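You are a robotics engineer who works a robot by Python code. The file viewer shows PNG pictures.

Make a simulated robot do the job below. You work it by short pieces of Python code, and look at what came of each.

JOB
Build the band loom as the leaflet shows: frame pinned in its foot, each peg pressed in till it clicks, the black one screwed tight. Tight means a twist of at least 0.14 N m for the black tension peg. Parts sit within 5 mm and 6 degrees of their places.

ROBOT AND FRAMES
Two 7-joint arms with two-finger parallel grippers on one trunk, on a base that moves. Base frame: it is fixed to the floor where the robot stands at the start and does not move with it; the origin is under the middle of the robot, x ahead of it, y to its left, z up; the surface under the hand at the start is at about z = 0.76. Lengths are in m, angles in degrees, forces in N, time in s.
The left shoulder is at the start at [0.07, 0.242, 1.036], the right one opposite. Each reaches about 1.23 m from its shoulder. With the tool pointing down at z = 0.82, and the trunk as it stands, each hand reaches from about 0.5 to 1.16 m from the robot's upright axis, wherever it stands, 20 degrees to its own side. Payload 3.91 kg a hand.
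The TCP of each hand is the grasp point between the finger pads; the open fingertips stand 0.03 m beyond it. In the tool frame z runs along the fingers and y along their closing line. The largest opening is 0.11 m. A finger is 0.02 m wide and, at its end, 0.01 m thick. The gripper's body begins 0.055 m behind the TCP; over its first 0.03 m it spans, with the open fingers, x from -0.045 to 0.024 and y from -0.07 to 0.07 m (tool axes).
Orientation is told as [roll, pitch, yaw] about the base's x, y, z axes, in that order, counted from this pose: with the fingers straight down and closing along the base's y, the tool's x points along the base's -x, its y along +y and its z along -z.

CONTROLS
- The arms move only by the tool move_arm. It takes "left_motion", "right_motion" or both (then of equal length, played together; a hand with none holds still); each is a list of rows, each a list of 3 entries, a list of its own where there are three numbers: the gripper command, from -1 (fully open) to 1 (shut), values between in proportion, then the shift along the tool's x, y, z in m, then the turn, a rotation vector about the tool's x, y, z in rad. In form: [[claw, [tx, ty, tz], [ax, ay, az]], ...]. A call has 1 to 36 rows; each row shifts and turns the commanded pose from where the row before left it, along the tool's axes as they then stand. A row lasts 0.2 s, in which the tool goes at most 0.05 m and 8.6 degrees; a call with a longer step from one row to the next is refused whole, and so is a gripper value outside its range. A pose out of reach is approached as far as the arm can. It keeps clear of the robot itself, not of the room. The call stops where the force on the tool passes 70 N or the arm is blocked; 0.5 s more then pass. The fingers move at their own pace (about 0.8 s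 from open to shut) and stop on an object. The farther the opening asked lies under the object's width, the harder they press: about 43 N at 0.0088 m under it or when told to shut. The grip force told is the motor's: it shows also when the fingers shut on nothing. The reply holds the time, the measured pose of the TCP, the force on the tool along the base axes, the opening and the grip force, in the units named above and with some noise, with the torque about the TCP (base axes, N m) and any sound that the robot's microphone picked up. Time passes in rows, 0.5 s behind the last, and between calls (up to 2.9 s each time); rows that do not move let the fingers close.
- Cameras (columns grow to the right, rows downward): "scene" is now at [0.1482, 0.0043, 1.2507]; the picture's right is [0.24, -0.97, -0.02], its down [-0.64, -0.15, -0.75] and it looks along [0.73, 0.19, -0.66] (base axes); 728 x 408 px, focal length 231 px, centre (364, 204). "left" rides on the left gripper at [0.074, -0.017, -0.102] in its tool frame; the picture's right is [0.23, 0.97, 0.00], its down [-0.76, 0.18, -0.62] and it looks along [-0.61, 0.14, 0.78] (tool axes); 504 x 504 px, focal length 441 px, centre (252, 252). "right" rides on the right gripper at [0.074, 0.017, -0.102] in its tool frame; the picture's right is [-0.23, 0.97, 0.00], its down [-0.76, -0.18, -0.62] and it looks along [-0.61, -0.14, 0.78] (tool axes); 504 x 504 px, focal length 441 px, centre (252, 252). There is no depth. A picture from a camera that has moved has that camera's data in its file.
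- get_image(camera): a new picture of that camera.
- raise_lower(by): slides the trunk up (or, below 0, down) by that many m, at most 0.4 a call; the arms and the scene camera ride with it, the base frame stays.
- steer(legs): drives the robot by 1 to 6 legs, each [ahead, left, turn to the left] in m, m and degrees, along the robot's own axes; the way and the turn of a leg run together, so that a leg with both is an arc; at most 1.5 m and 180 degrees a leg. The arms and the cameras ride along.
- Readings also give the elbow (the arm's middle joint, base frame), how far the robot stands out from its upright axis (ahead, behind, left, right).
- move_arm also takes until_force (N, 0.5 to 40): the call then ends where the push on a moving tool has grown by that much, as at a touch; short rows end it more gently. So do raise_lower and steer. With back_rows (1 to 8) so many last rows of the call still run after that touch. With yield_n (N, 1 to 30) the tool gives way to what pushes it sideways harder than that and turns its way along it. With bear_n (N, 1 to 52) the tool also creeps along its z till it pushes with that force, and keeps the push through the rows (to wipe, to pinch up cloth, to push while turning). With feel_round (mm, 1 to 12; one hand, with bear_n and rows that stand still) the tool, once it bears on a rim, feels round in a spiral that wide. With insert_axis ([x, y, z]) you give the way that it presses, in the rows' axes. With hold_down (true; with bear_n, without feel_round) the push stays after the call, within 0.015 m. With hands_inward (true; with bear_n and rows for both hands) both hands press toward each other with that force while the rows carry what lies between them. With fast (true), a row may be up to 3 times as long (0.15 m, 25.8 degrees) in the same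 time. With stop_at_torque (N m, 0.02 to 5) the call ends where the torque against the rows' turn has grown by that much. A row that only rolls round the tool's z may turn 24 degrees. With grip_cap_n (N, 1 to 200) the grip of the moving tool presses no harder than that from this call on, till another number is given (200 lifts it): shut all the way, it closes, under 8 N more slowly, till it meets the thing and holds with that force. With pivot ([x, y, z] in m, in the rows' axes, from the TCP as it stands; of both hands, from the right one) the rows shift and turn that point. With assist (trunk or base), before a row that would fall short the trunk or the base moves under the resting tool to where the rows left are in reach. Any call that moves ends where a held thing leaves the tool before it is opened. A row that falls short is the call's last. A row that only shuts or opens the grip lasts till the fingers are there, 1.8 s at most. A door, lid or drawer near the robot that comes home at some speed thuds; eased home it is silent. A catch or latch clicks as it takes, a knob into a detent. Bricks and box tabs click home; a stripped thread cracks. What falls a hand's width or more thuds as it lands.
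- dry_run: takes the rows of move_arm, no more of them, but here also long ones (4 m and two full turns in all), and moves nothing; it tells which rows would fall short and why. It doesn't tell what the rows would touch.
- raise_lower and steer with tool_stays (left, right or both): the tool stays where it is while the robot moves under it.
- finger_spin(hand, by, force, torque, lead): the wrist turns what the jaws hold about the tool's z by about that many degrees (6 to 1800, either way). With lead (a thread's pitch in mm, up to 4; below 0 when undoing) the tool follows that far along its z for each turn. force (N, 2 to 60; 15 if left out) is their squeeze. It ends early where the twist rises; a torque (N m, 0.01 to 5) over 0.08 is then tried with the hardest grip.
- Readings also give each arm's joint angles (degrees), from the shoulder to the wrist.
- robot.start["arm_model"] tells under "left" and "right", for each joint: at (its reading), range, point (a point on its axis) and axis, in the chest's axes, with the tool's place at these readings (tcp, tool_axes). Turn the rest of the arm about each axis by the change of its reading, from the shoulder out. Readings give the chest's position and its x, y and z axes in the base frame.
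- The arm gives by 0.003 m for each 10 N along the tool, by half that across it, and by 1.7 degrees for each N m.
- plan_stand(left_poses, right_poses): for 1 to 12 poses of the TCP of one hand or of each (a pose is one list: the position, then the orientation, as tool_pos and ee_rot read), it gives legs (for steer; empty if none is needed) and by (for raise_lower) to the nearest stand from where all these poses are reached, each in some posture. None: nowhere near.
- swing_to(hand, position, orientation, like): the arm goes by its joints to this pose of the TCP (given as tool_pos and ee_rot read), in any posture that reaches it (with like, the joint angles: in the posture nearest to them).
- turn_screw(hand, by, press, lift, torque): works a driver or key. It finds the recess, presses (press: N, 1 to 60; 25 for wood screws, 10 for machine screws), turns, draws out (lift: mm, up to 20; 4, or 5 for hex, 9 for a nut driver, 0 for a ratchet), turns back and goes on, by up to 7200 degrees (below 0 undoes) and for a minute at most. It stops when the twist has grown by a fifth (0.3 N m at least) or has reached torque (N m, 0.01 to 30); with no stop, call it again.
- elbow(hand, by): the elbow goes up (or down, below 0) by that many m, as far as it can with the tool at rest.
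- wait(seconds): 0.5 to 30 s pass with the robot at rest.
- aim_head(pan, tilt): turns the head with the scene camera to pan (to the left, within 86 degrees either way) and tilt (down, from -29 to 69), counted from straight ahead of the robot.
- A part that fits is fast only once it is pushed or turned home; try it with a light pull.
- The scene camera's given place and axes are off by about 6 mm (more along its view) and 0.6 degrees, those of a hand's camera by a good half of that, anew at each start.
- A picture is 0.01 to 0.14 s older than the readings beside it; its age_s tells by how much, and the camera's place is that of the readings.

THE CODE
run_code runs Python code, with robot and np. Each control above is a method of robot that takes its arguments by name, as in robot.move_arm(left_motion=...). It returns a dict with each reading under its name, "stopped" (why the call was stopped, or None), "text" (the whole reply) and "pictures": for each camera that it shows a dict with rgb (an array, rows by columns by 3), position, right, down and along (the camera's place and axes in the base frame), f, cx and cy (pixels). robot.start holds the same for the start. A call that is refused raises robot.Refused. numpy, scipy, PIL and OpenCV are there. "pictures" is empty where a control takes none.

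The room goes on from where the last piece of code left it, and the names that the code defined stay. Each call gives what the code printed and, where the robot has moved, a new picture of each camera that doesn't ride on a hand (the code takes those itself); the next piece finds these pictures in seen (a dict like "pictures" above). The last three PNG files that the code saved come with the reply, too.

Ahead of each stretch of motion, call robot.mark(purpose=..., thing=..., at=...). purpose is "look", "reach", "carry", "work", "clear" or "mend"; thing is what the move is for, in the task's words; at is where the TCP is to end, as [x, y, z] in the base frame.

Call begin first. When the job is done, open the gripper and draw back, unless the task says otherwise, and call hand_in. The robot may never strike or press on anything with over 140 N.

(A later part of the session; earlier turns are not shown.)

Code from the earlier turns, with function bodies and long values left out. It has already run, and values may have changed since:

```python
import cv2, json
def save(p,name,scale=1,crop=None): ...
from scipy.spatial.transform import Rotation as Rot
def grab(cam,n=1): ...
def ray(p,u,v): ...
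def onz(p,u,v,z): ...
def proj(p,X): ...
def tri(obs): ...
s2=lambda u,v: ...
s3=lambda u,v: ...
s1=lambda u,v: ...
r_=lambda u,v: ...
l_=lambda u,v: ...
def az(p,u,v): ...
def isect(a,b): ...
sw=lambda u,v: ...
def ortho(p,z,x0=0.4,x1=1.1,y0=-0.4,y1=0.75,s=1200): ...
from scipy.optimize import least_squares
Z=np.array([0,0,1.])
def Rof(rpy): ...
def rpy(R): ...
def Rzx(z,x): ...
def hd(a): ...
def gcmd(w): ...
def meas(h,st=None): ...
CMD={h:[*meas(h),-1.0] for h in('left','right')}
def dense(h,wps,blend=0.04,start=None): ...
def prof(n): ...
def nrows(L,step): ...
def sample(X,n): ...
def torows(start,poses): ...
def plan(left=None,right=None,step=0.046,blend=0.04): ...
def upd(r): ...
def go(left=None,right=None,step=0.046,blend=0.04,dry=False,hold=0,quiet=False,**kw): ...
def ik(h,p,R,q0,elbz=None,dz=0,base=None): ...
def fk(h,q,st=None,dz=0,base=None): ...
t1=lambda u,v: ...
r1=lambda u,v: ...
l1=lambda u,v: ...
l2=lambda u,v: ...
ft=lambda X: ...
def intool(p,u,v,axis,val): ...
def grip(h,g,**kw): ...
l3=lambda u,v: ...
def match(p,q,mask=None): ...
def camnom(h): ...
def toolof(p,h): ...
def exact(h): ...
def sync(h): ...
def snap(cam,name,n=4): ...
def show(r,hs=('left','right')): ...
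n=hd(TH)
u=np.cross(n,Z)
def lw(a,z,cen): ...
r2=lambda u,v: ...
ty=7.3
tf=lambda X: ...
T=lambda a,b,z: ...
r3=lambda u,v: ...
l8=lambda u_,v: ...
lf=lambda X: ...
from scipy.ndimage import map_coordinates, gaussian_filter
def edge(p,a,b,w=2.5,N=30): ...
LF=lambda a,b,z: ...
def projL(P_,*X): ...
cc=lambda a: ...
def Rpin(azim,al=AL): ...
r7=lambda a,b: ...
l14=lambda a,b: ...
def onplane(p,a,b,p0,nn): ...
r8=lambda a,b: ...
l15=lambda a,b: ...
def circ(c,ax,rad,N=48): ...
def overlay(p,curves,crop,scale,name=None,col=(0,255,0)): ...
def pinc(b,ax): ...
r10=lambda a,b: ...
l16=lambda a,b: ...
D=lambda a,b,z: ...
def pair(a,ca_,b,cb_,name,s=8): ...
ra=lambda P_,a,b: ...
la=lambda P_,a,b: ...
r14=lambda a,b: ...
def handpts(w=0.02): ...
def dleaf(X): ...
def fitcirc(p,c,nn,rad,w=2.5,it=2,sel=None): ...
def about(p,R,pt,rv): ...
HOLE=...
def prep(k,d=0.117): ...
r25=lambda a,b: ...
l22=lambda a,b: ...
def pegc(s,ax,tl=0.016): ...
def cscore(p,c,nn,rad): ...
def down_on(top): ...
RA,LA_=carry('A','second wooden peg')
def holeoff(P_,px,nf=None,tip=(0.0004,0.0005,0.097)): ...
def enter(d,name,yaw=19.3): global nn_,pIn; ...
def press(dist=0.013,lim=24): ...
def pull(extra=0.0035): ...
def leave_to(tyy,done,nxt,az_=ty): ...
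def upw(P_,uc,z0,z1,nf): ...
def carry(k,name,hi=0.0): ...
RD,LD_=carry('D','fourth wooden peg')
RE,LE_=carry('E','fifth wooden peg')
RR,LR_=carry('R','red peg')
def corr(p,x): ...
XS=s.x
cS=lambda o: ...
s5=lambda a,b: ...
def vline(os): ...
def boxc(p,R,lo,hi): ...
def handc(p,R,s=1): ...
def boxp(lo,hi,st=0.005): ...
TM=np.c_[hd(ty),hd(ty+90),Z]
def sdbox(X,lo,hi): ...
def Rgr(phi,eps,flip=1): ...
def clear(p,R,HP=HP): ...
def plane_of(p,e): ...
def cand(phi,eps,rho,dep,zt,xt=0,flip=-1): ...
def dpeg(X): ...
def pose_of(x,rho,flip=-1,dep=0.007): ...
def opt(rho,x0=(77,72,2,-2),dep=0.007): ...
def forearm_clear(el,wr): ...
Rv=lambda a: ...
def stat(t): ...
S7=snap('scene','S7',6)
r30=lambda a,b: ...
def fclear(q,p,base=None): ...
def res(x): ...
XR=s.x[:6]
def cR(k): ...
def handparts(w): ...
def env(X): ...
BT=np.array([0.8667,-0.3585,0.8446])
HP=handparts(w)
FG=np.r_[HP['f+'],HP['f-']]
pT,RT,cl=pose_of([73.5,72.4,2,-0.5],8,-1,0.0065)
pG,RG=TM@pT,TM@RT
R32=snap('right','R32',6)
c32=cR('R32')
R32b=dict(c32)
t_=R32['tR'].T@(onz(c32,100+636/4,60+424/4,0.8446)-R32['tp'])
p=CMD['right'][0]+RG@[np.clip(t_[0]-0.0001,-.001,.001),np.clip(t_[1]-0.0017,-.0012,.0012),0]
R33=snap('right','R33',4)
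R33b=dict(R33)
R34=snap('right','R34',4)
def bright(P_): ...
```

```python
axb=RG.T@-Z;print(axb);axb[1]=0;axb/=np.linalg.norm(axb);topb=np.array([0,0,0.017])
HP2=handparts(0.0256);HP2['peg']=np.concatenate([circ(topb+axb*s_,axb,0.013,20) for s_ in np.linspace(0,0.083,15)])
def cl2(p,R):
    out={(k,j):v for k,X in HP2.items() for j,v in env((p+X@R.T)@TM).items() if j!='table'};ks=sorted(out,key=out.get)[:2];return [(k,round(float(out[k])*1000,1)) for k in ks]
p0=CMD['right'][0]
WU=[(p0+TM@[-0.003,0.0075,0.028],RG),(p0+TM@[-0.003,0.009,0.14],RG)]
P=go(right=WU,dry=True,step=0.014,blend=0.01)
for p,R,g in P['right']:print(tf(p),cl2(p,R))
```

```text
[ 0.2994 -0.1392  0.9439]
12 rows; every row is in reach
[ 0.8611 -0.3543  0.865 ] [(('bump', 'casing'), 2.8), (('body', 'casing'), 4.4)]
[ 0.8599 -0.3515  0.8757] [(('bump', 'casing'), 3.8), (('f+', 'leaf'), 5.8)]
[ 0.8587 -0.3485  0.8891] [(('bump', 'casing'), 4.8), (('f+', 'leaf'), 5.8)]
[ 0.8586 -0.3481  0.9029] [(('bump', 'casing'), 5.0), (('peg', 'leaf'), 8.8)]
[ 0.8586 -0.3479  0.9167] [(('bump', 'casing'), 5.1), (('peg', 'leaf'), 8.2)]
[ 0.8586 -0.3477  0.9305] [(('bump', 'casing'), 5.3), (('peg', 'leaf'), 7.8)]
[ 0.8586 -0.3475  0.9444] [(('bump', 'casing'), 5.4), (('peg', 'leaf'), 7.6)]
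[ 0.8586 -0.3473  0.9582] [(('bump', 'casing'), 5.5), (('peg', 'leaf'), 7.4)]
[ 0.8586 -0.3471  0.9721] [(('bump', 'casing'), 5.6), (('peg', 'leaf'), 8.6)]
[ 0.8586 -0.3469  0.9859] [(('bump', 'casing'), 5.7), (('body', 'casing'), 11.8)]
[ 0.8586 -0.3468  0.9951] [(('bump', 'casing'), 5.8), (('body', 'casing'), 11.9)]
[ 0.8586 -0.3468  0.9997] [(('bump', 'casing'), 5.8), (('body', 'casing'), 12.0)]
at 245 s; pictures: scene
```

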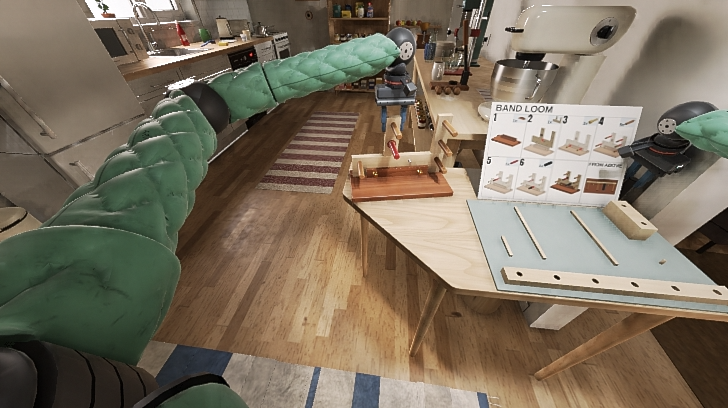

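```python
r=grip('right',1.0,grip_cap_n=22)
robot.mark(purpose='carry',thing='black peg',at=[0.62,0.30,0.862])
r=go(right=WU,step=0.008,blend=0.01,until_force=3.5)
R35=snap('right','R35',4);save(bright(R35),'r.png',2)
```

```text
t 245.7 stopped: None
  right [ 0.9003 -0.2418  0.8612] [  8.7 -17.3 -69.2] F [0.1, 0.1, 0.7] T [-0.03, -0.01, 0.01] w 0.0245 gf 20.7 q [  99   62 -102   78   78  -76   86] elb [ 0.36 -0.3   1.07]
   left_mean force : [-0.11, 9.19, 24.77]
   left_still pressing with : 25
   right_mean force : [-0.36, -0.2, 0.65]
t 252.0 stopped: None
  right [ 0.8962 -0.2346  0.9977] [  8.5 -17.2 -69.1] F [0.1, 0.0, 0.6] T [0.04, 0.03, -0.01] w 0.0245 gf 21.1 q [107  61 -99  77  80 -87  84] elb [ 0.36 -0.3   1.11]
   left_still pressing with : 25
at 252 s; pictures: scene, r.png
```

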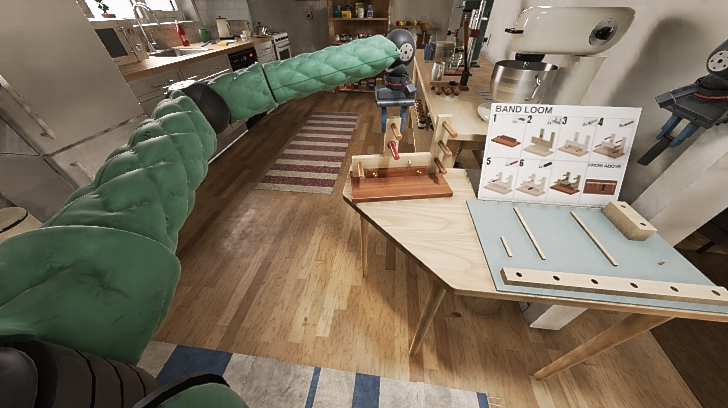

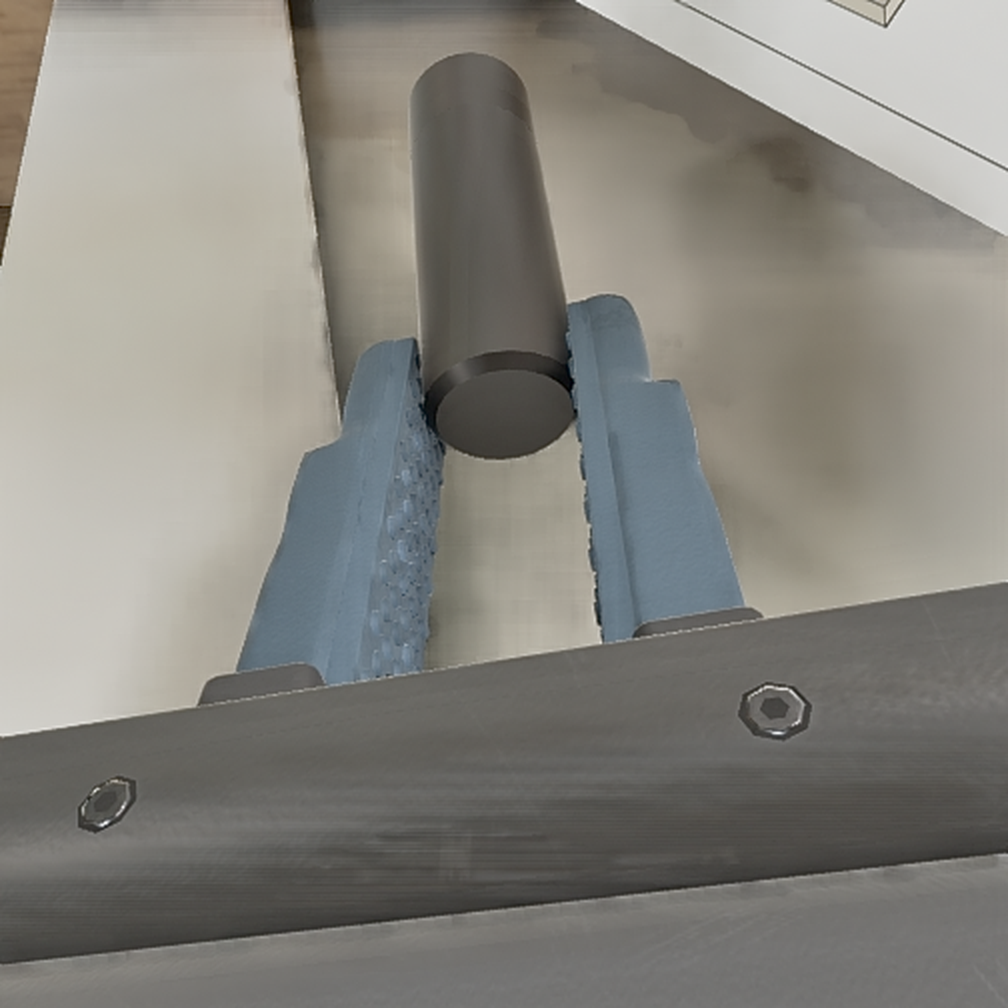

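```python
def edgepts(p,uv,m,w):
    s=np.arange(-w,w+.01,0.1);out=[]
    for a,mm in zip(uv,m):
        xy=a+s[:,None]*mm;pr=np.stack([map_coordinates(p['rgb'][...,j],[xy[:,1]-.5,xy[:,0]-.5],order=1) for j in range(3)],1)
        out.append(xy[np.argmax(np.linalg.norm(gaussian_filter(pr,(5,0),order=(1,0),mode='nearest'),axis=1))])
    return np.array(out)
def fitblack(P_,sides,toppts,botpts,x0,L=None,rad=0.013):
    c=corr(P_,XR);tR,tp=P_['tR'],P_['tp']
    def rays(pts):return [(tR.T@(ray(c,*x)[0]-tp),tR.T@ray(c,*x)[1]) for x in pts]
    S_,T_,B_=rays(sides),rays(toppts),rays(botpts)
    def f(x):
        t=x[:3];a=np.array([x[3],x[4],1]);a/=np.linalg.norm(a);e=[]
        for o,d in S_:m=np.cross(d,a);e.append(abs((o-t)@m)/np.linalg.norm(m)-rad)
        for o,d in T_:e.append(np.linalg.norm(o+d*((t-o)@a)/(d@a)-t)-x[6])
        b=t+a*x[5]
        for o,d in B_:e.append(np.linalg.norm(o+d*((b-o)@a)/(d@a)-b)-rad)
        return np.r_[e,(x[5]-(L or 0.084))*0.2,(x[6]-0.011)*0.05]*1e4
    s=least_squares(f,np.r_[x0,0.084,0.011],x_scale=0.001);x=s.x;a=np.array([x[3],x[4],1]);a/=np.linalg.norm(a)
    print('top',x[:3],'axis deg',np.degrees(np.arcsin(a[:2])),'L',x[5],'rtop',x[6],'rms',np.sqrt(np.mean(s.fun**2))/10,'tip',x[:3]+a*x[5])
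    W_=lambda v:tp+tR@v
    overlay(bright(c),[circ(W_(x[:3]),tR@a,x[6]),circ(W_(x[:3]+a*.002),tR@a,rad),circ(W_(x[:3]+a*x[5]),tR@a,rad)],(180,15,320,285),4,'r.png')
    return x[:3],a,x[5]
b35=bright(R35)
sides=[*edge(b35,(205.5,55),(209,160),w=2),*edge(b35,(265,55),(281,145),w=2)]
tp_=np.array([(435,421),(470,376),(510,369),(555,380),(571,405),(545,448),(497,460),(452,448)])/2
bp_=np.array([(470,53),(425,71),(512,68)])/2
topb,axb,Lb=fitblack(R35,sides,tp_,bp_,[0,0,0.017,0.31,0])
```

```text
top [-0.0018 -0.0006  0.0177] axis deg [17.3413 -1.3484] L 0.08564436235724653 rtop 0.01113463801829246 rms 0.1786406143013632 tip [ 0.0238 -0.0026  0.0994]
at 252 s; pictures: r.png
```

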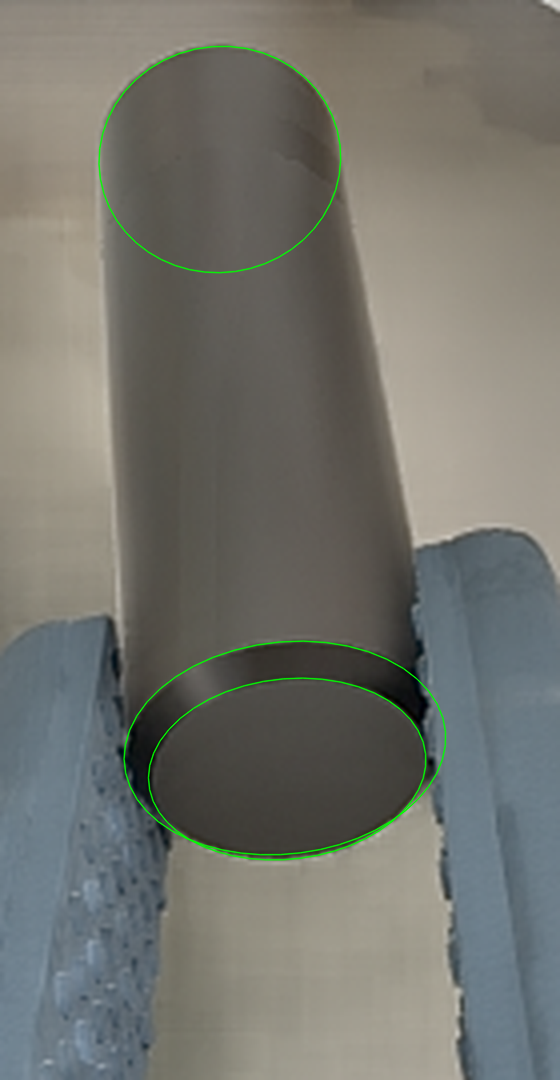

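```python
print([tf(onz(corr(S7,XS),a,b,0.77)) for a,b in((448,196),(461,244),(500,202),(526,249))])
def Rstand(azim):
    R=Rzx(-Z,hd(azim));v=np.cross(axb,Z);return R@Rot.from_rotvec(v/np.linalg.norm(v)*np.arccos(axb[2])).as_matrix()
Rs=Rstand(-75);print(Rs@axb)
spot=T(0.66,-0.10,0.7645);tipb=topb+axb*Lb;pS=spot-Rs@tipb
p0=CMD['right'][0]
W=[(p0+TM@[-0.025,0.06,0.025],RG),(T(0.75,-0.19,0.99),Rstand(170)),(T(0.68,-0.14,0.94),Rstand(235)),(pS+Z*0.04,Rs),(pS+Z*0.01,Rs)]
P=go(right=W,dry=True,step=0.04,blend=0.02)
for p,R,g in P['right'][:8]:print(tf(p),cl2(p,R))
print(min(cl2(p,R)[0][1] for p,R,g in P['right'][8:]))
```

```text
[array([ 0.7917, -0.0077,  0.77  ]), array([ 0.5885, -0.011 ,  0.77  ]), array([ 0.779 , -0.1697,  0.77  ]), array([ 0.5905, -0.1768,  0.77  ])]
[-0.  0. -1.]
30 rows; every row is in reach
[ 0.853  -0.3333  1.0053] [(('bump', 'casing'), 15.2), (('peg', 'leaf'), 17.7)]
[ 0.8418 -0.3065  1.0165] [(('peg', 'leaf'), 32.4), (('bump', 'casing'), 42.1)]
[ 0.8296 -0.2821  1.023 ] [(('peg', 'leaf'), 46.5), (('bump', 'casing'), 66.0)]
[ 0.8197 -0.2706  1.0189] [(('peg', 'leaf'), 53.6), (('bump', 'casing'), 76.5)]
[ 0.8098 -0.2592  1.0148] [(('peg', 'leaf'), 60.8), (('body', 'casing'), 85.4)]
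[ 0.8    -0.2478  1.0108] [(('peg', 'leaf'), 68.1), (('body', 'casing'), 92.1)]
[ 0.7901 -0.2364  1.0067] [(('peg', 'leaf'), 75.4), (('peg', 'block'), 96.2)]
[ 0.7802 -0.225   1.0026] [(('peg', 'leaf'), 82.8), (('peg', 'block'), 95.3)]
90.2
at 252 s; pictures: scene
```

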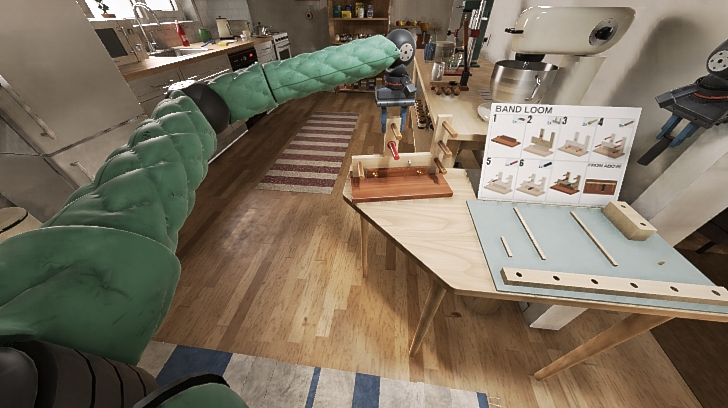

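```python
robot.mark(purpose='carry',thing='black peg',at=pS.tolist())
r=go(right=W,step=0.04,blend=0.02)
R36=snap('right','R36',3);print(np.abs(R36['rgb'][180:235,215:290]-R35['rgb'][180:235,215:290]).mean(),R36['tp']+R36['tR']@tipb,R36['tR']@axb)
assert not r['stopped'] and r['right_gripper_width']>0.02
sync('right')
r=go(right=[(CMD['right'][0]-Z*0.018,Rs)],step=0.0025,until_force=2.5)
R37=snap('right','R37',3);print(R37['tp']+R37['tR']@tipb,R37['tR']@axb)
save(np.hstack([overlay(bright(x),[],(150,0,350,280),2.5) for x in(R35,R36,R37)]),'r.png')
```

```text
t 258.4 stopped: None
  right [ 0.6694 -0.0213  0.875 ] [  1.3 -17.5 104.3] F [-0.2, 0.1, -0.5] T [0.0, -0.01, 0.01] w 0.0245 gf 20.4 q [100  73 -98 111 109 -84 -68] elb [ 0.26 -0.35  1.06]
   left_still pressing with : 25
27.294929292929293 [ 0.668  -0.0141  0.773 ] [ 0.0015  0.004  -1.    ]
t 260.1 stopped: stopped in row 6 (right hand): the force on the tool changed by as much as was asked; the commanded pose now lies on the row's line, as far along as the tool got
  right [ 0.6708 -0.0198  0.867 ] [  1.4 -17.7 104.8] F [0.0, 0.5, -0.2] T [0.0, -0.01, -0.02] w 0.0241 gf 20.3 q [ 99  73 -98 110 109 -84 -69] elb [ 0.26 -0.35  1.05]
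   left_still pressing with : 25
[ 0.669  -0.0125  0.765 ] [-0.0014  0.0054 -1.    ]
at 260 s; pictures: scene, r.png
```

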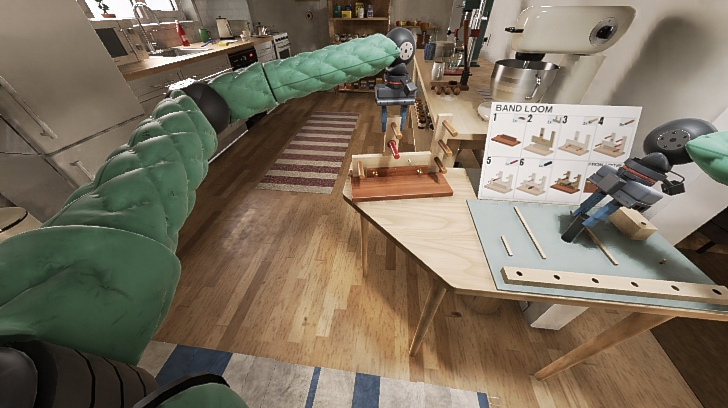

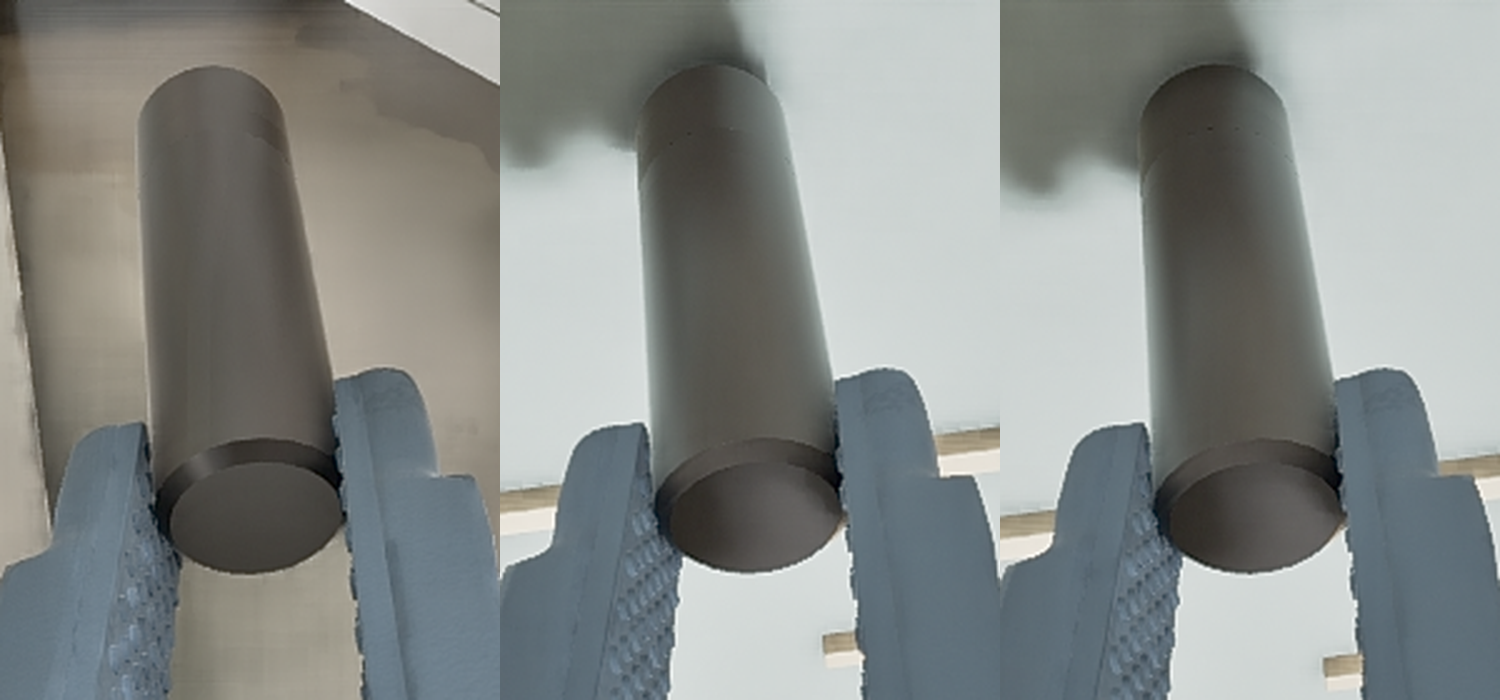

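```python
topW=R37['tp']+R37['tR']@topb
robot.mark(purpose='reach',thing='black peg',at=(topW+Z*0.002).tolist())
r=grip('right',gcmd(0.044),grip_cap_n=200)
R38=snap('right','R38',3);c38=corr(R38,XR);topW2=onz(c38,252,207,topW[2]);print(topW,topW2)
sync('right');Rb=Rzx(-Z,hd(-55))
r=go(right=[(topW+Z*0.002,Rb,gcmd(0.04))],step=0.03)
R39=snap('right','R39',4)
save(np.hstack([overlay(bright(x),[],(150,0,350,290),3) for x in(R38,R39)]),'r.png')
```

```text
t 260.7 stopped: None
  right [ 0.6713 -0.0207  0.8679] [  1.2 -17.5 104.8] F [0.7, 0.4, -0.4] T [-0.03, -0.03, 0.01] w 0.0439 gf 0.0 q [ 99  73 -98 110 109 -84 -68] elb [ 0.26 -0.35  1.05]
   left_mean force : [-0.13, 5.56, 24.84]
   left_still pressing with : 25
   right_mean force : [-0.04, -0.06, 0.23]
[ 0.6691 -0.013   0.8507] [ 0.6696 -0.0136  0.8507]
t 262.4 stopped: None
  right [ 0.668  -0.013   0.8524] [ -0.1  -0.1 125.3] F [-0.2, -0.7, -0.5] T [-0.01, 0.02, -0.03] w 0.041 gf 0.1 q [ 99  71 -99 116  92 -88 -80] elb [ 0.28 -0.34  1.05]
   left_still pressing with : 25
at 262 s; pictures: scene, r.png
```

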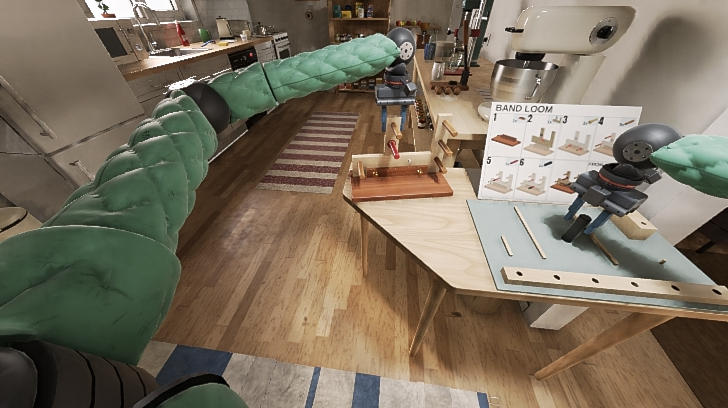

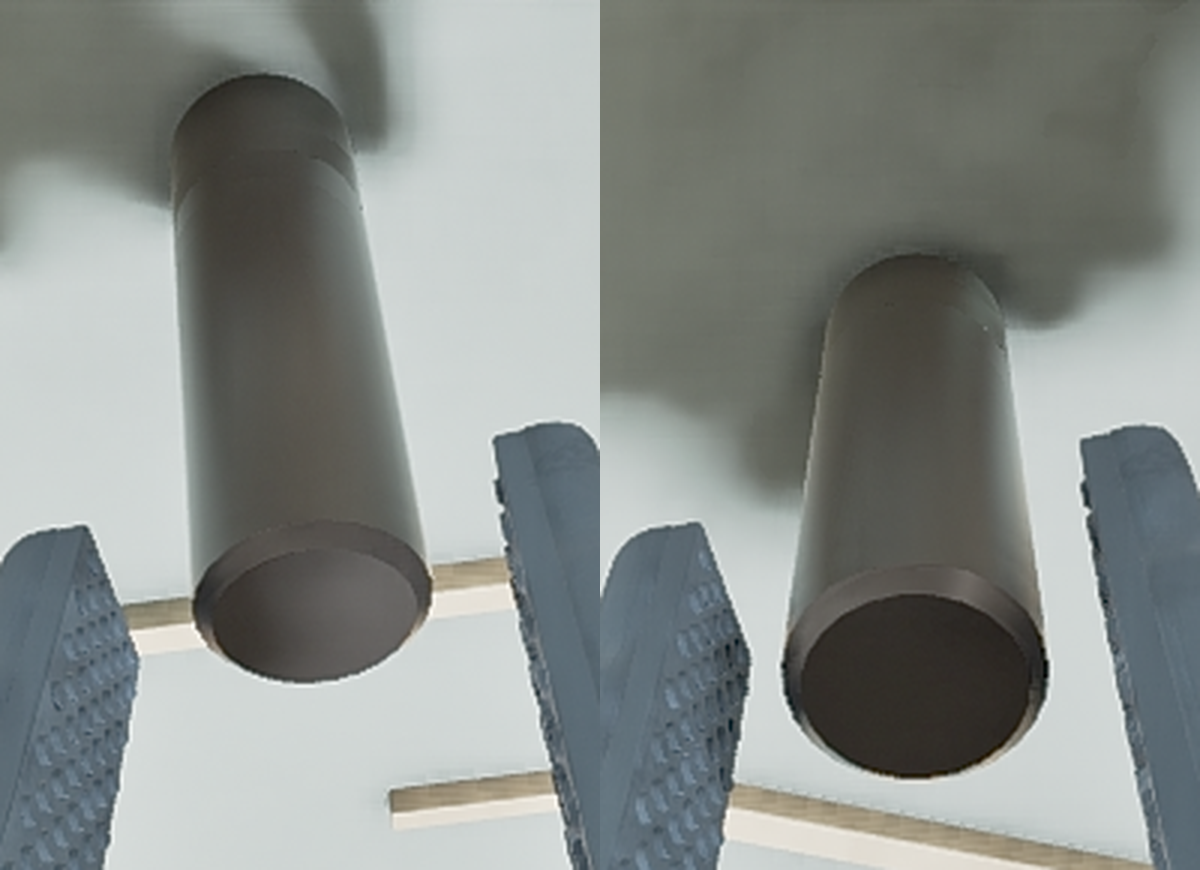

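```python
def autofit(P_,t,a,L=0.0856,it=2):
    c=corr(P_,XR);b=bright(P_);tR,tp=P_['tR'],P_['tp'];W_=lambda v:tp+tR@v
    for k in range(it):
        aw=tR@a;v=c['position']-W_(t);v-=aw*(v@aw);dv=np.linalg.norm(v);v/=dv;s_=np.cross(aw,v);sn=0.013/dv;cs=np.sqrt(1-sn*sn);sides=[]
        for sg in(1,-1):
            o=0.013*(sn*v+sg*cs*s_);sides+=list(edge(b,proj(c,W_(t+a*0.036)+o),proj(c,W_(t+a*0.083)+o),w=3 if k==0 else 1.5))
        def ring(cen,rad,angs,w):
            C=np.array([cen+rad*(np.cos(x)*v+np.sin(x)*s_) for x in np.radians(angs)]);uv=proj(c,C);m=proj(c,cen+(C-cen)*1.05)-uv;return edgepts(b,uv,m/np.linalg.norm(m,axis=1)[:,None],w)
        t,a,L=fitblack(P_,sides,ring(W_(t),0.0111,[-60,-40,-20,0,20,40,60,165,180,195],3 if k==0 else 1.5),ring(W_(t+a*L),0.013,[-50,-25,0,25,50],3 if k==0 else 1.5),np.r_[t,a[:2]/a[2]],L=0.0856)
    return t,a,L
c39=corr(R39,XR);t0=R39['tR'].T@(onz(c39,150+316/3,686/3,topW[2])-R39['tp']);a0=R39['tR'].T@-Z;print(t0,np.degrees(a0[:2]))
print('bottom',R39['tR'].T@(onz(c39,150+317/3,253/3,0.765)-R39['tp'])-0.013*np.array([0.974,0.227,0]))
t_,a_,L_=autofit(R39,t0,a0)
```

```text
[0.0014 0.0014 0.0018] [0.0904 0.108 ]
bottom [0.0013 0.0014 0.0874]
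top [0.0014 0.0013 0.001 ] axis deg [ 0.2025 -0.0068] L 0.08561665740373489 rtop 0.01090604834239533 rms 0.06808994497530024 tip [0.0017 0.0012 0.0866]
top [0.0014 0.0013 0.0009] axis deg [ 0.1985 -0.0018] L 0.08553001147362323 rtop 0.010902663547976863 rms 0.0634069240726337 tip [0.0017 0.0012 0.0865]
at 262 s; pictures: r.png
```

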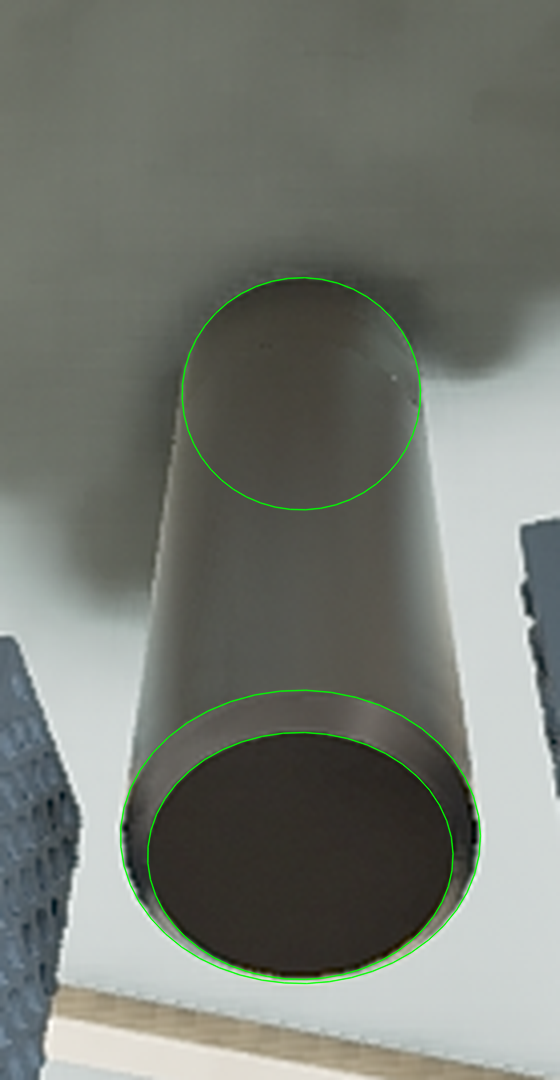

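```python
cx=lambda P_:corr(P_,XR)
St,e=tri([(cx(RR),806/2,385/2),(cx(RD),236/2,494/2),(cx(RE),122/2,296/2)]);print('stud tip',lf(St),e)
r=go(right=[(CMD['right'][0]+Rb@[0.0015,0.0013,0],Rb,gcmd(0.034))],step=0.002,quiet=True)
r=grip('right',1.0)
R40=snap('right','R40',4);t_,a_,L_=autofit(R40,np.array([0,0,0.001]),np.array([0,0,1.]))
assert 0.022<r['right_gripper_width']<0.027
HOLE['S']=(float(lf(St)[0]),0.839);NF=-0.0068
p0=CMD['right'][0];Rn2=Rzx(hd(19.3),Z);pre=prep('S',0.149)-0.0018*u
W=[(p0+Z*0.06,Rzx(-Z,hd(-45))),([0.655,0.2,0.93],Rzx(hd(0)*0.7-Z,hd(0))),(pre-0.03*n+Z*0.02,Rn2),(pre,Rn2)]
P=go(right=W,dry=True,step=0.042,blend=0.03)
print(min(dleaf(p+handpts()@R.T) for p,R,g in P['right']));print(np.array([lf(p+R@[0,0,0.087]) for p,R,g in P['right'][-10:]]))
```

```text
stud tip [ 0.0373 -0.0202  0.8374] [array([-0.7,  0.2]), array([0.3, 1.6]), array([ 0.1, -2.1])]
t 264.0 stopped: None
  right [ 0.6668 -0.0162  0.8512] [  0.2   0.3 125.2] F [0.3, 0.6, 0.7] T [-0.02, -0.02, 0.0] w 0.0244 gf 43.1 q [ 99  71 -99 116  92 -88 -80] elb [ 0.28 -0.34  1.06]
   left_mean force : [0.34, 5.73, 24.93]
   left_still pressing with : 25
   right_mean force : [-0.22, -0.24, -0.06]
top [-0.0013 -0.0005  0.0026] axis deg [0.6045 0.0775] L 0.08462502543332578 rtop 0.011293006190912915 rms 0.3036206292330942 tip [-0.0004 -0.0004  0.0872]
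top [ 0.     -0.0004  0.0008] axis deg [-0.1721  0.0568] L 0.08545498562171461 rtop 0.010922325348780236 rms 0.08838074790218717 tip [-0.0003 -0.0003  0.0862]
20 rows; every row is in reach
0.15413319263097797
[[ 0.1874 -0.2209  0.8565]
 [ 0.1675 -0.2004  0.8549]
 [ 0.1472 -0.1808  0.8543]
 [ 0.1264 -0.1623  0.8543]
 [ 0.1052 -0.145   0.8549]
 [ 0.0836 -0.1289  0.856 ]
 [ 0.0618 -0.1141  0.8573]
 [ 0.0407 -0.0995  0.8576]
 [ 0.0365 -0.0804  0.8467]
 [ 0.0365 -0.0688  0.839 ]]
at 264 s; pictures: scene, r.png
```

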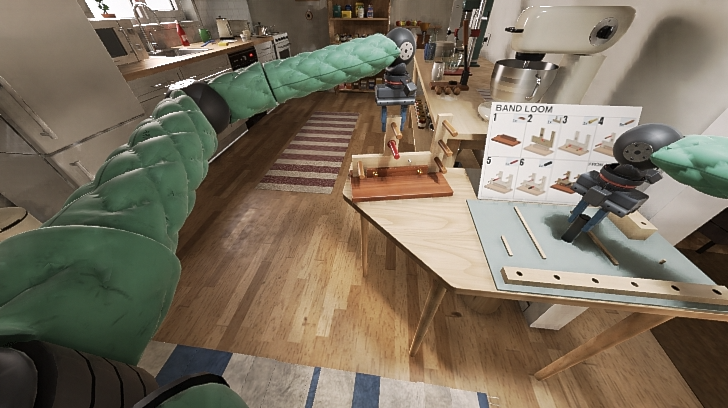

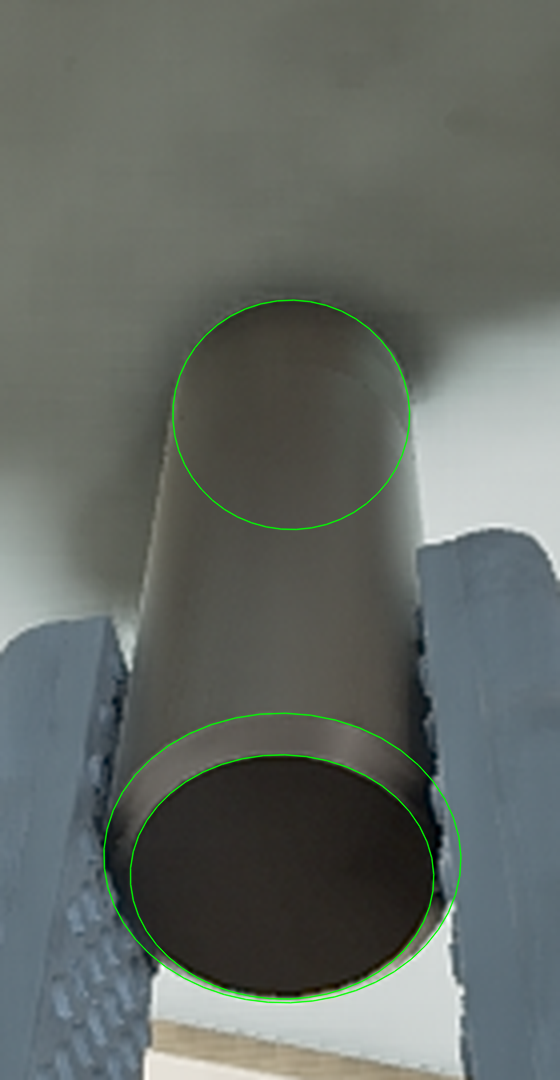

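```python
robot.mark(purpose='carry',thing='black peg',at=prep('S',0.1).tolist())
r=go(right=W,step=0.042,blend=0.03)
R41=snap('right','R41',6);save(R41,'r.png',2);L31=snap('left','L31',6);save(L31,'l.png',8,(70,0,200,70))
print(lf(R41['tp']),lf(CMD['right'][0]),np.degrees(Rot.from_matrix(Rn2.T@R41['tR']).as_rotvec()),r["right joints allow a turn about the tool's z of"])
```

```text
t 269.0 stopped: None
  right [0.726  0.388  0.8374] [-45.7  89.9 153.7] F [-0.2, -0.3, -1.3] T [0.0, 0.01, -0.04] w 0.0244 gf 42.8 q [  82   40 -105  127  -23  -71  -77] elb [ 0.5  -0.16  0.96]
   left_still pressing with : 25
[ 0.036  -0.1565  0.8374] [ 0.0355 -0.1558  0.839 ] [ 0.1622 -0.0583  0.0596] [300.0, -130.0]
at 269 s; pictures: scene, r.png, l.png
```

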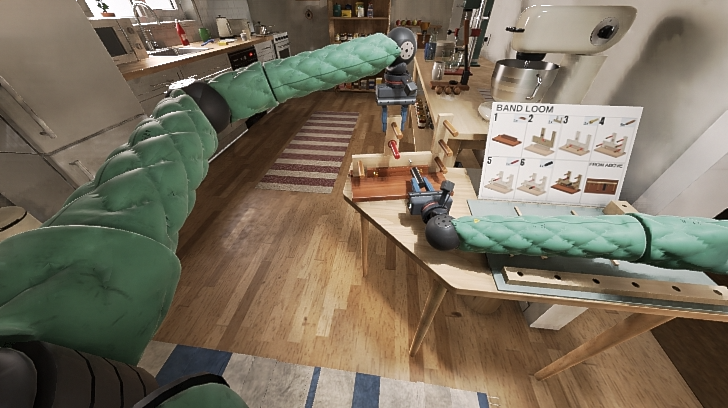

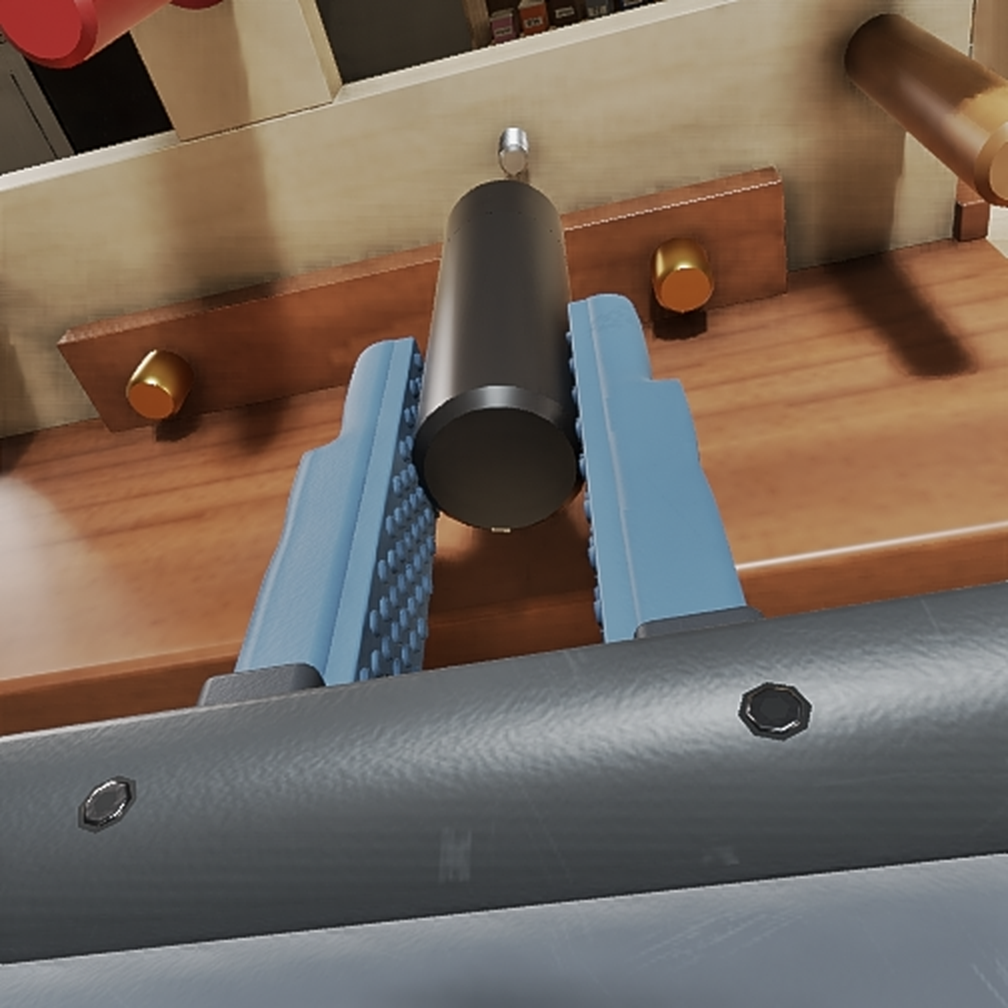

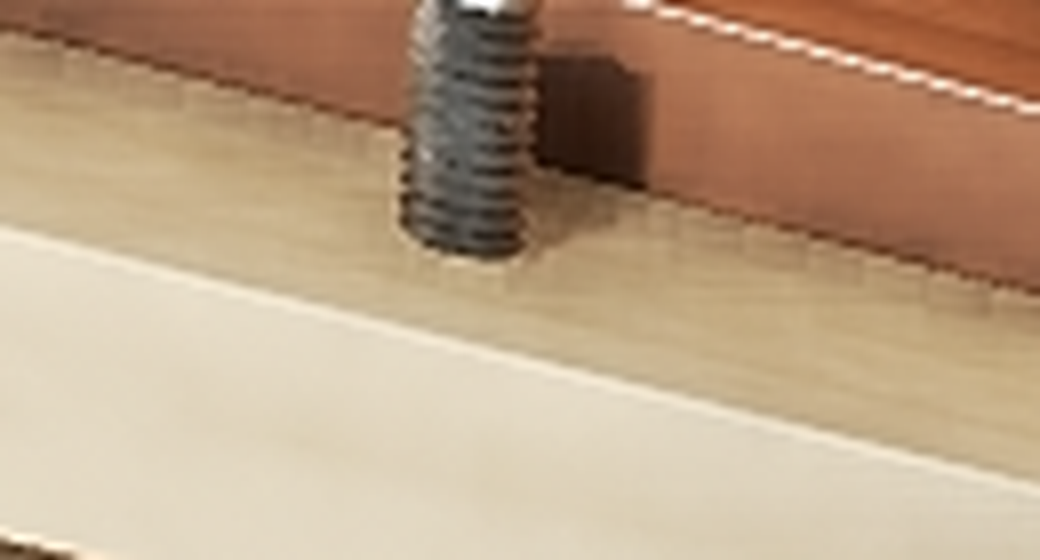

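```python
t_,a_,L_=autofit(R41,t_,a_,it=1);tipk=t_+a_*L_
c41=cx(R41);n2=hd(19.3);u2=np.cross(n2,Z);F0=LF(0.038,-0.0068,0.839)
for nm,P_,pts in(('R41',c41,[(57,346),(781,180),(110,431),(786,294)]),):
    print([lf(onplane(P_,a/2,b/2,F0-0.0124*n2,n2)) for a,b in pts])
print('stud',lf(onplane(c41,257.3,80.3,F0-0.0165*n2,n2)),'base top',lf(onplane(c41,256.3,63.6,F0,n2)),'tip',lf(R41['tp']+R41['tR']@tipk))
print('rail top',[lf(onplane(c41,*x,F0,n2)) for x in edge(R41,(170,50),(370,7.5),w=2)])
print('holes with this calibration',lf(onplane(cx(RE),251.3,92,F0,n2)),lf(onplane(cx(RA),251.3,89,F0,n2)))
print('left: stud',[lf(onz(L31,70+a/8,b/8,0.839)) for a,b in((462,240),(480,0))],[lf(onz(L31,*x,0.861)) for x in edge(L31,(2,11.5),(205,61))])
overlay(c41,[circ(onplane(c41,257.3,80.3,F0-0.0165*n2,n2)+k*n2,n2,0.004) for k in(0,0.0165)],(232,50,282,110),14,'r.png');
```

```text
top [ 0.001  -0.0003 -0.0007] axis deg [-0.5205 -0.1145] L 0.08541923371489826 rtop 0.010876131295061616 rms 0.09298929329341711 tip [ 0.0002 -0.0005  0.0847]
[array([-0.1092, -0.0174,  0.8154]), array([ 0.1073, -0.02  ,  0.8161]), array([-0.1092, -0.0174,  0.7833]), array([ 0.1073, -0.02  ,  0.7824])]
stud [ 0.0394 -0.0233  0.8386] base top [ 0.0399 -0.0068  0.8423] tip [ 0.0363 -0.0718  0.8376]
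rail top [array([-0.0034, -0.0063,  0.8597]), array([ 0.1016, -0.0076,  0.8563])]
holes with this calibration [ 0.1357 -0.008   0.8379] [-0.136  -0.0047  0.839 ]
left: stud [array([ 0.0372, -0.0093,  0.839 ]), array([ 0.0368, -0.0228,  0.839 ])] [array([ 0.0868, -0.0106,  0.861 ]), array([-0.0031, -0.0094,  0.861 ])]
at 269 s; pictures: r.png
```

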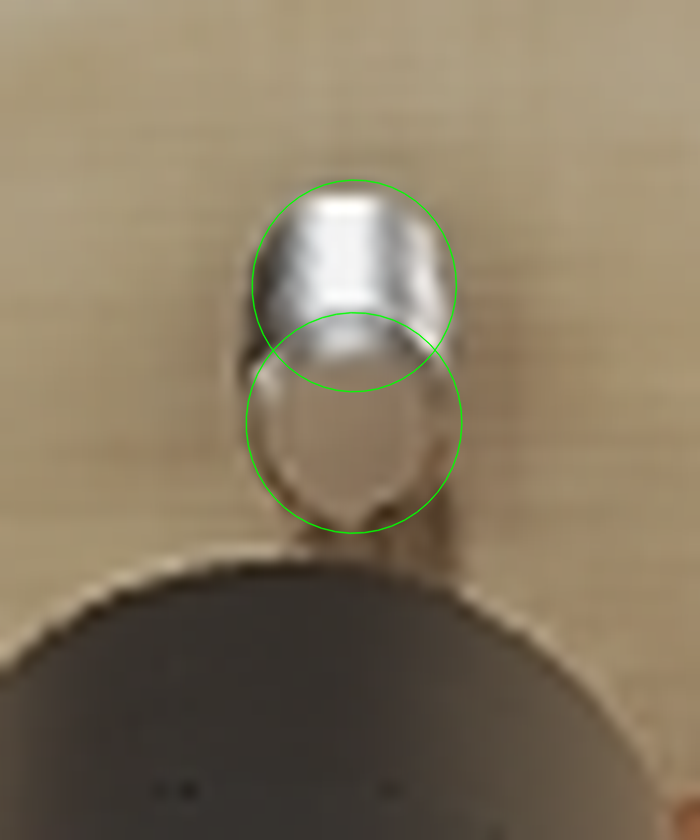

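```python
def rect(P_,off,ur,zr,s=4000):
    c=cx(P_);U,Zz=np.meshgrid(np.arange(ur[0],ur[1],1/s),np.arange(zr[1],zr[0],-1/s))
    X=F0+off*n2+U[...,None]*u2+Zz[...,None]*Z;uv=proj(c,X).astype(np.float32)-0.5
    return cv2.remap(P_['rgb'].astype(np.float32),uv[...,0],uv[...,1],cv2.INTER_CUBIC)
def shift(A_,B_,off,ur,zr):
    m=0.006;a=rect(A_,off,ur,zr);b=rect(B_,off,(ur[0]-m,ur[1]+m),(zr[0]-m,zr[1]+m))
    g=lambda x:(cv2.GaussianBlur(x,(0,0),2)-cv2.GaussianBlur(x,(0,0),6))
    M=cv2.matchTemplate(g(b),g(a)[8:-8,8:-8],cv2.TM_CCOEFF_NORMED);_,v,_,l=cv2.minMaxLoc(M);return np.array([(l[0]-8)/4000-m,m-(l[1]-8)/4000]),round(v,2)
STUD=LF(0.0392,-0.0233,0.8382)
def studoff(P_):
    o=[shift(R41,P_,-0.0124,(0.055,0.076),(-0.035,-0.015)),shift(R41,P_,0,(-0.058,-0.034),(0.014,0.034))]
    d=STUD-(P_['tp']+P_['tR']@tipk);print(o,'stud - tip (u,z):',[np.array([d@u2,d[2]])+s for s,v in o],'gap',d@n2)
r=go(right=[(CMD['right'][0]+D(0.0028,0.044,0.0007),None)],step=0.015)
R42=snap('right','R42',4);studoff(R42);L32=snap('left','L32')
save(np.hstack([overlay(R42,[],(120,10,420,210),3),overlay(L32,[],(90,0,170,75),8)]),'r.png')
```

```text
t 270.3 stopped: None
  right [0.7663 0.3997 0.8372] [-75.2  89.9 124.3] F [0.6, 0.6, 0.3] T [-0.01, -0.02, 0.0] w 0.0244 gf 43.0 q [  82   38 -104  122  -22  -68  -76] elb [ 0.51 -0.14  0.96]
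   left_still pressing with : 25
[(array([ 0.0003, -0.0007]), 0.81), (array([ 0.0003, -0.0003]), 0.71)] stud - tip (u,z): [array([0.0004, 0.0001]), array([0.0004, 0.0006])] gap 0.006528918607031442
at 270 s; pictures: scene, r.png
```

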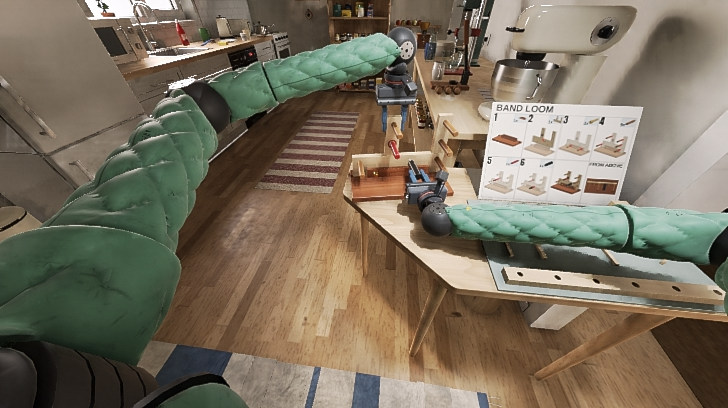

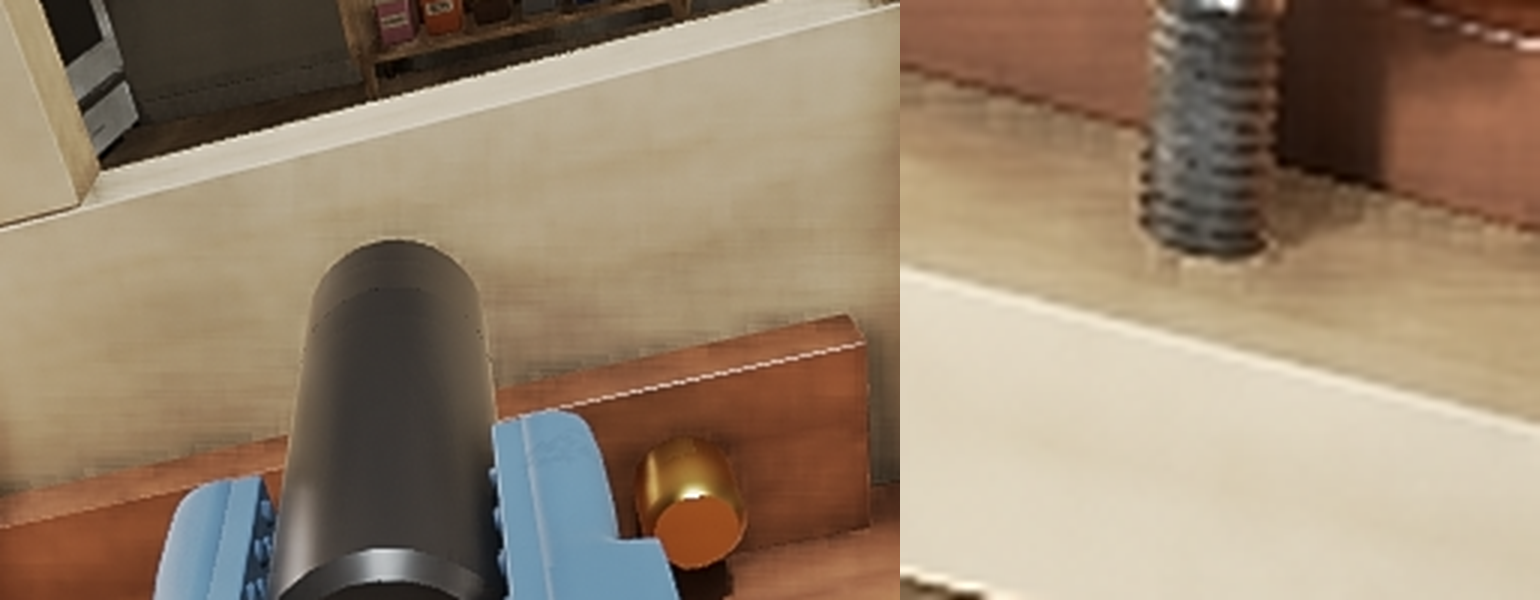

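```python
robot.mark(purpose='work',thing='black peg',at=prep('S',0.086).tolist())
Rc=CMD['right'][1];p=CMD['right'][0]+0.0004*u2+0.0003*Z+0.003*n2
r=go(right=[(p,None),(p+0.024*n2,None)],step=0.003,blend=0.001,until_force=4);CMD['right'][1]=Rc
R43=snap('right','R43',4);studoff(R43);L33=snap('left','L33')
save(np.hstack([overlay(R43,[],(120,10,420,210),3),overlay(L33,[],(90,0,170,75),8)]),'r.png')
```

```text
t 272.5 stopped: stopped in row 8 (right hand): the force on the tool changed by as much as was asked; the commanded pose now lies on the row's line, as far along as the tool got
  right [0.7834 0.406  0.8364] [-35.4  89.9 164. ] F [0.7, 0.7, -1.6] T [0.06, 0.01, -0.06] w 0.0244 gf 42.7 q [  82   37 -104  119  -21  -66  -76] elb [ 0.52 -0.14  0.96]
   left_still pressing with : 25
[(array([ 0.0003, -0.0003]), 0.8), (array([0.0013, 0.0003]), 0.68)] stud - tip (u,z): [array([0.0006, 0.0014]), array([0.0016, 0.0019])] gap -0.011692248349669806
at 272 s; pictures: scene, r.png
```

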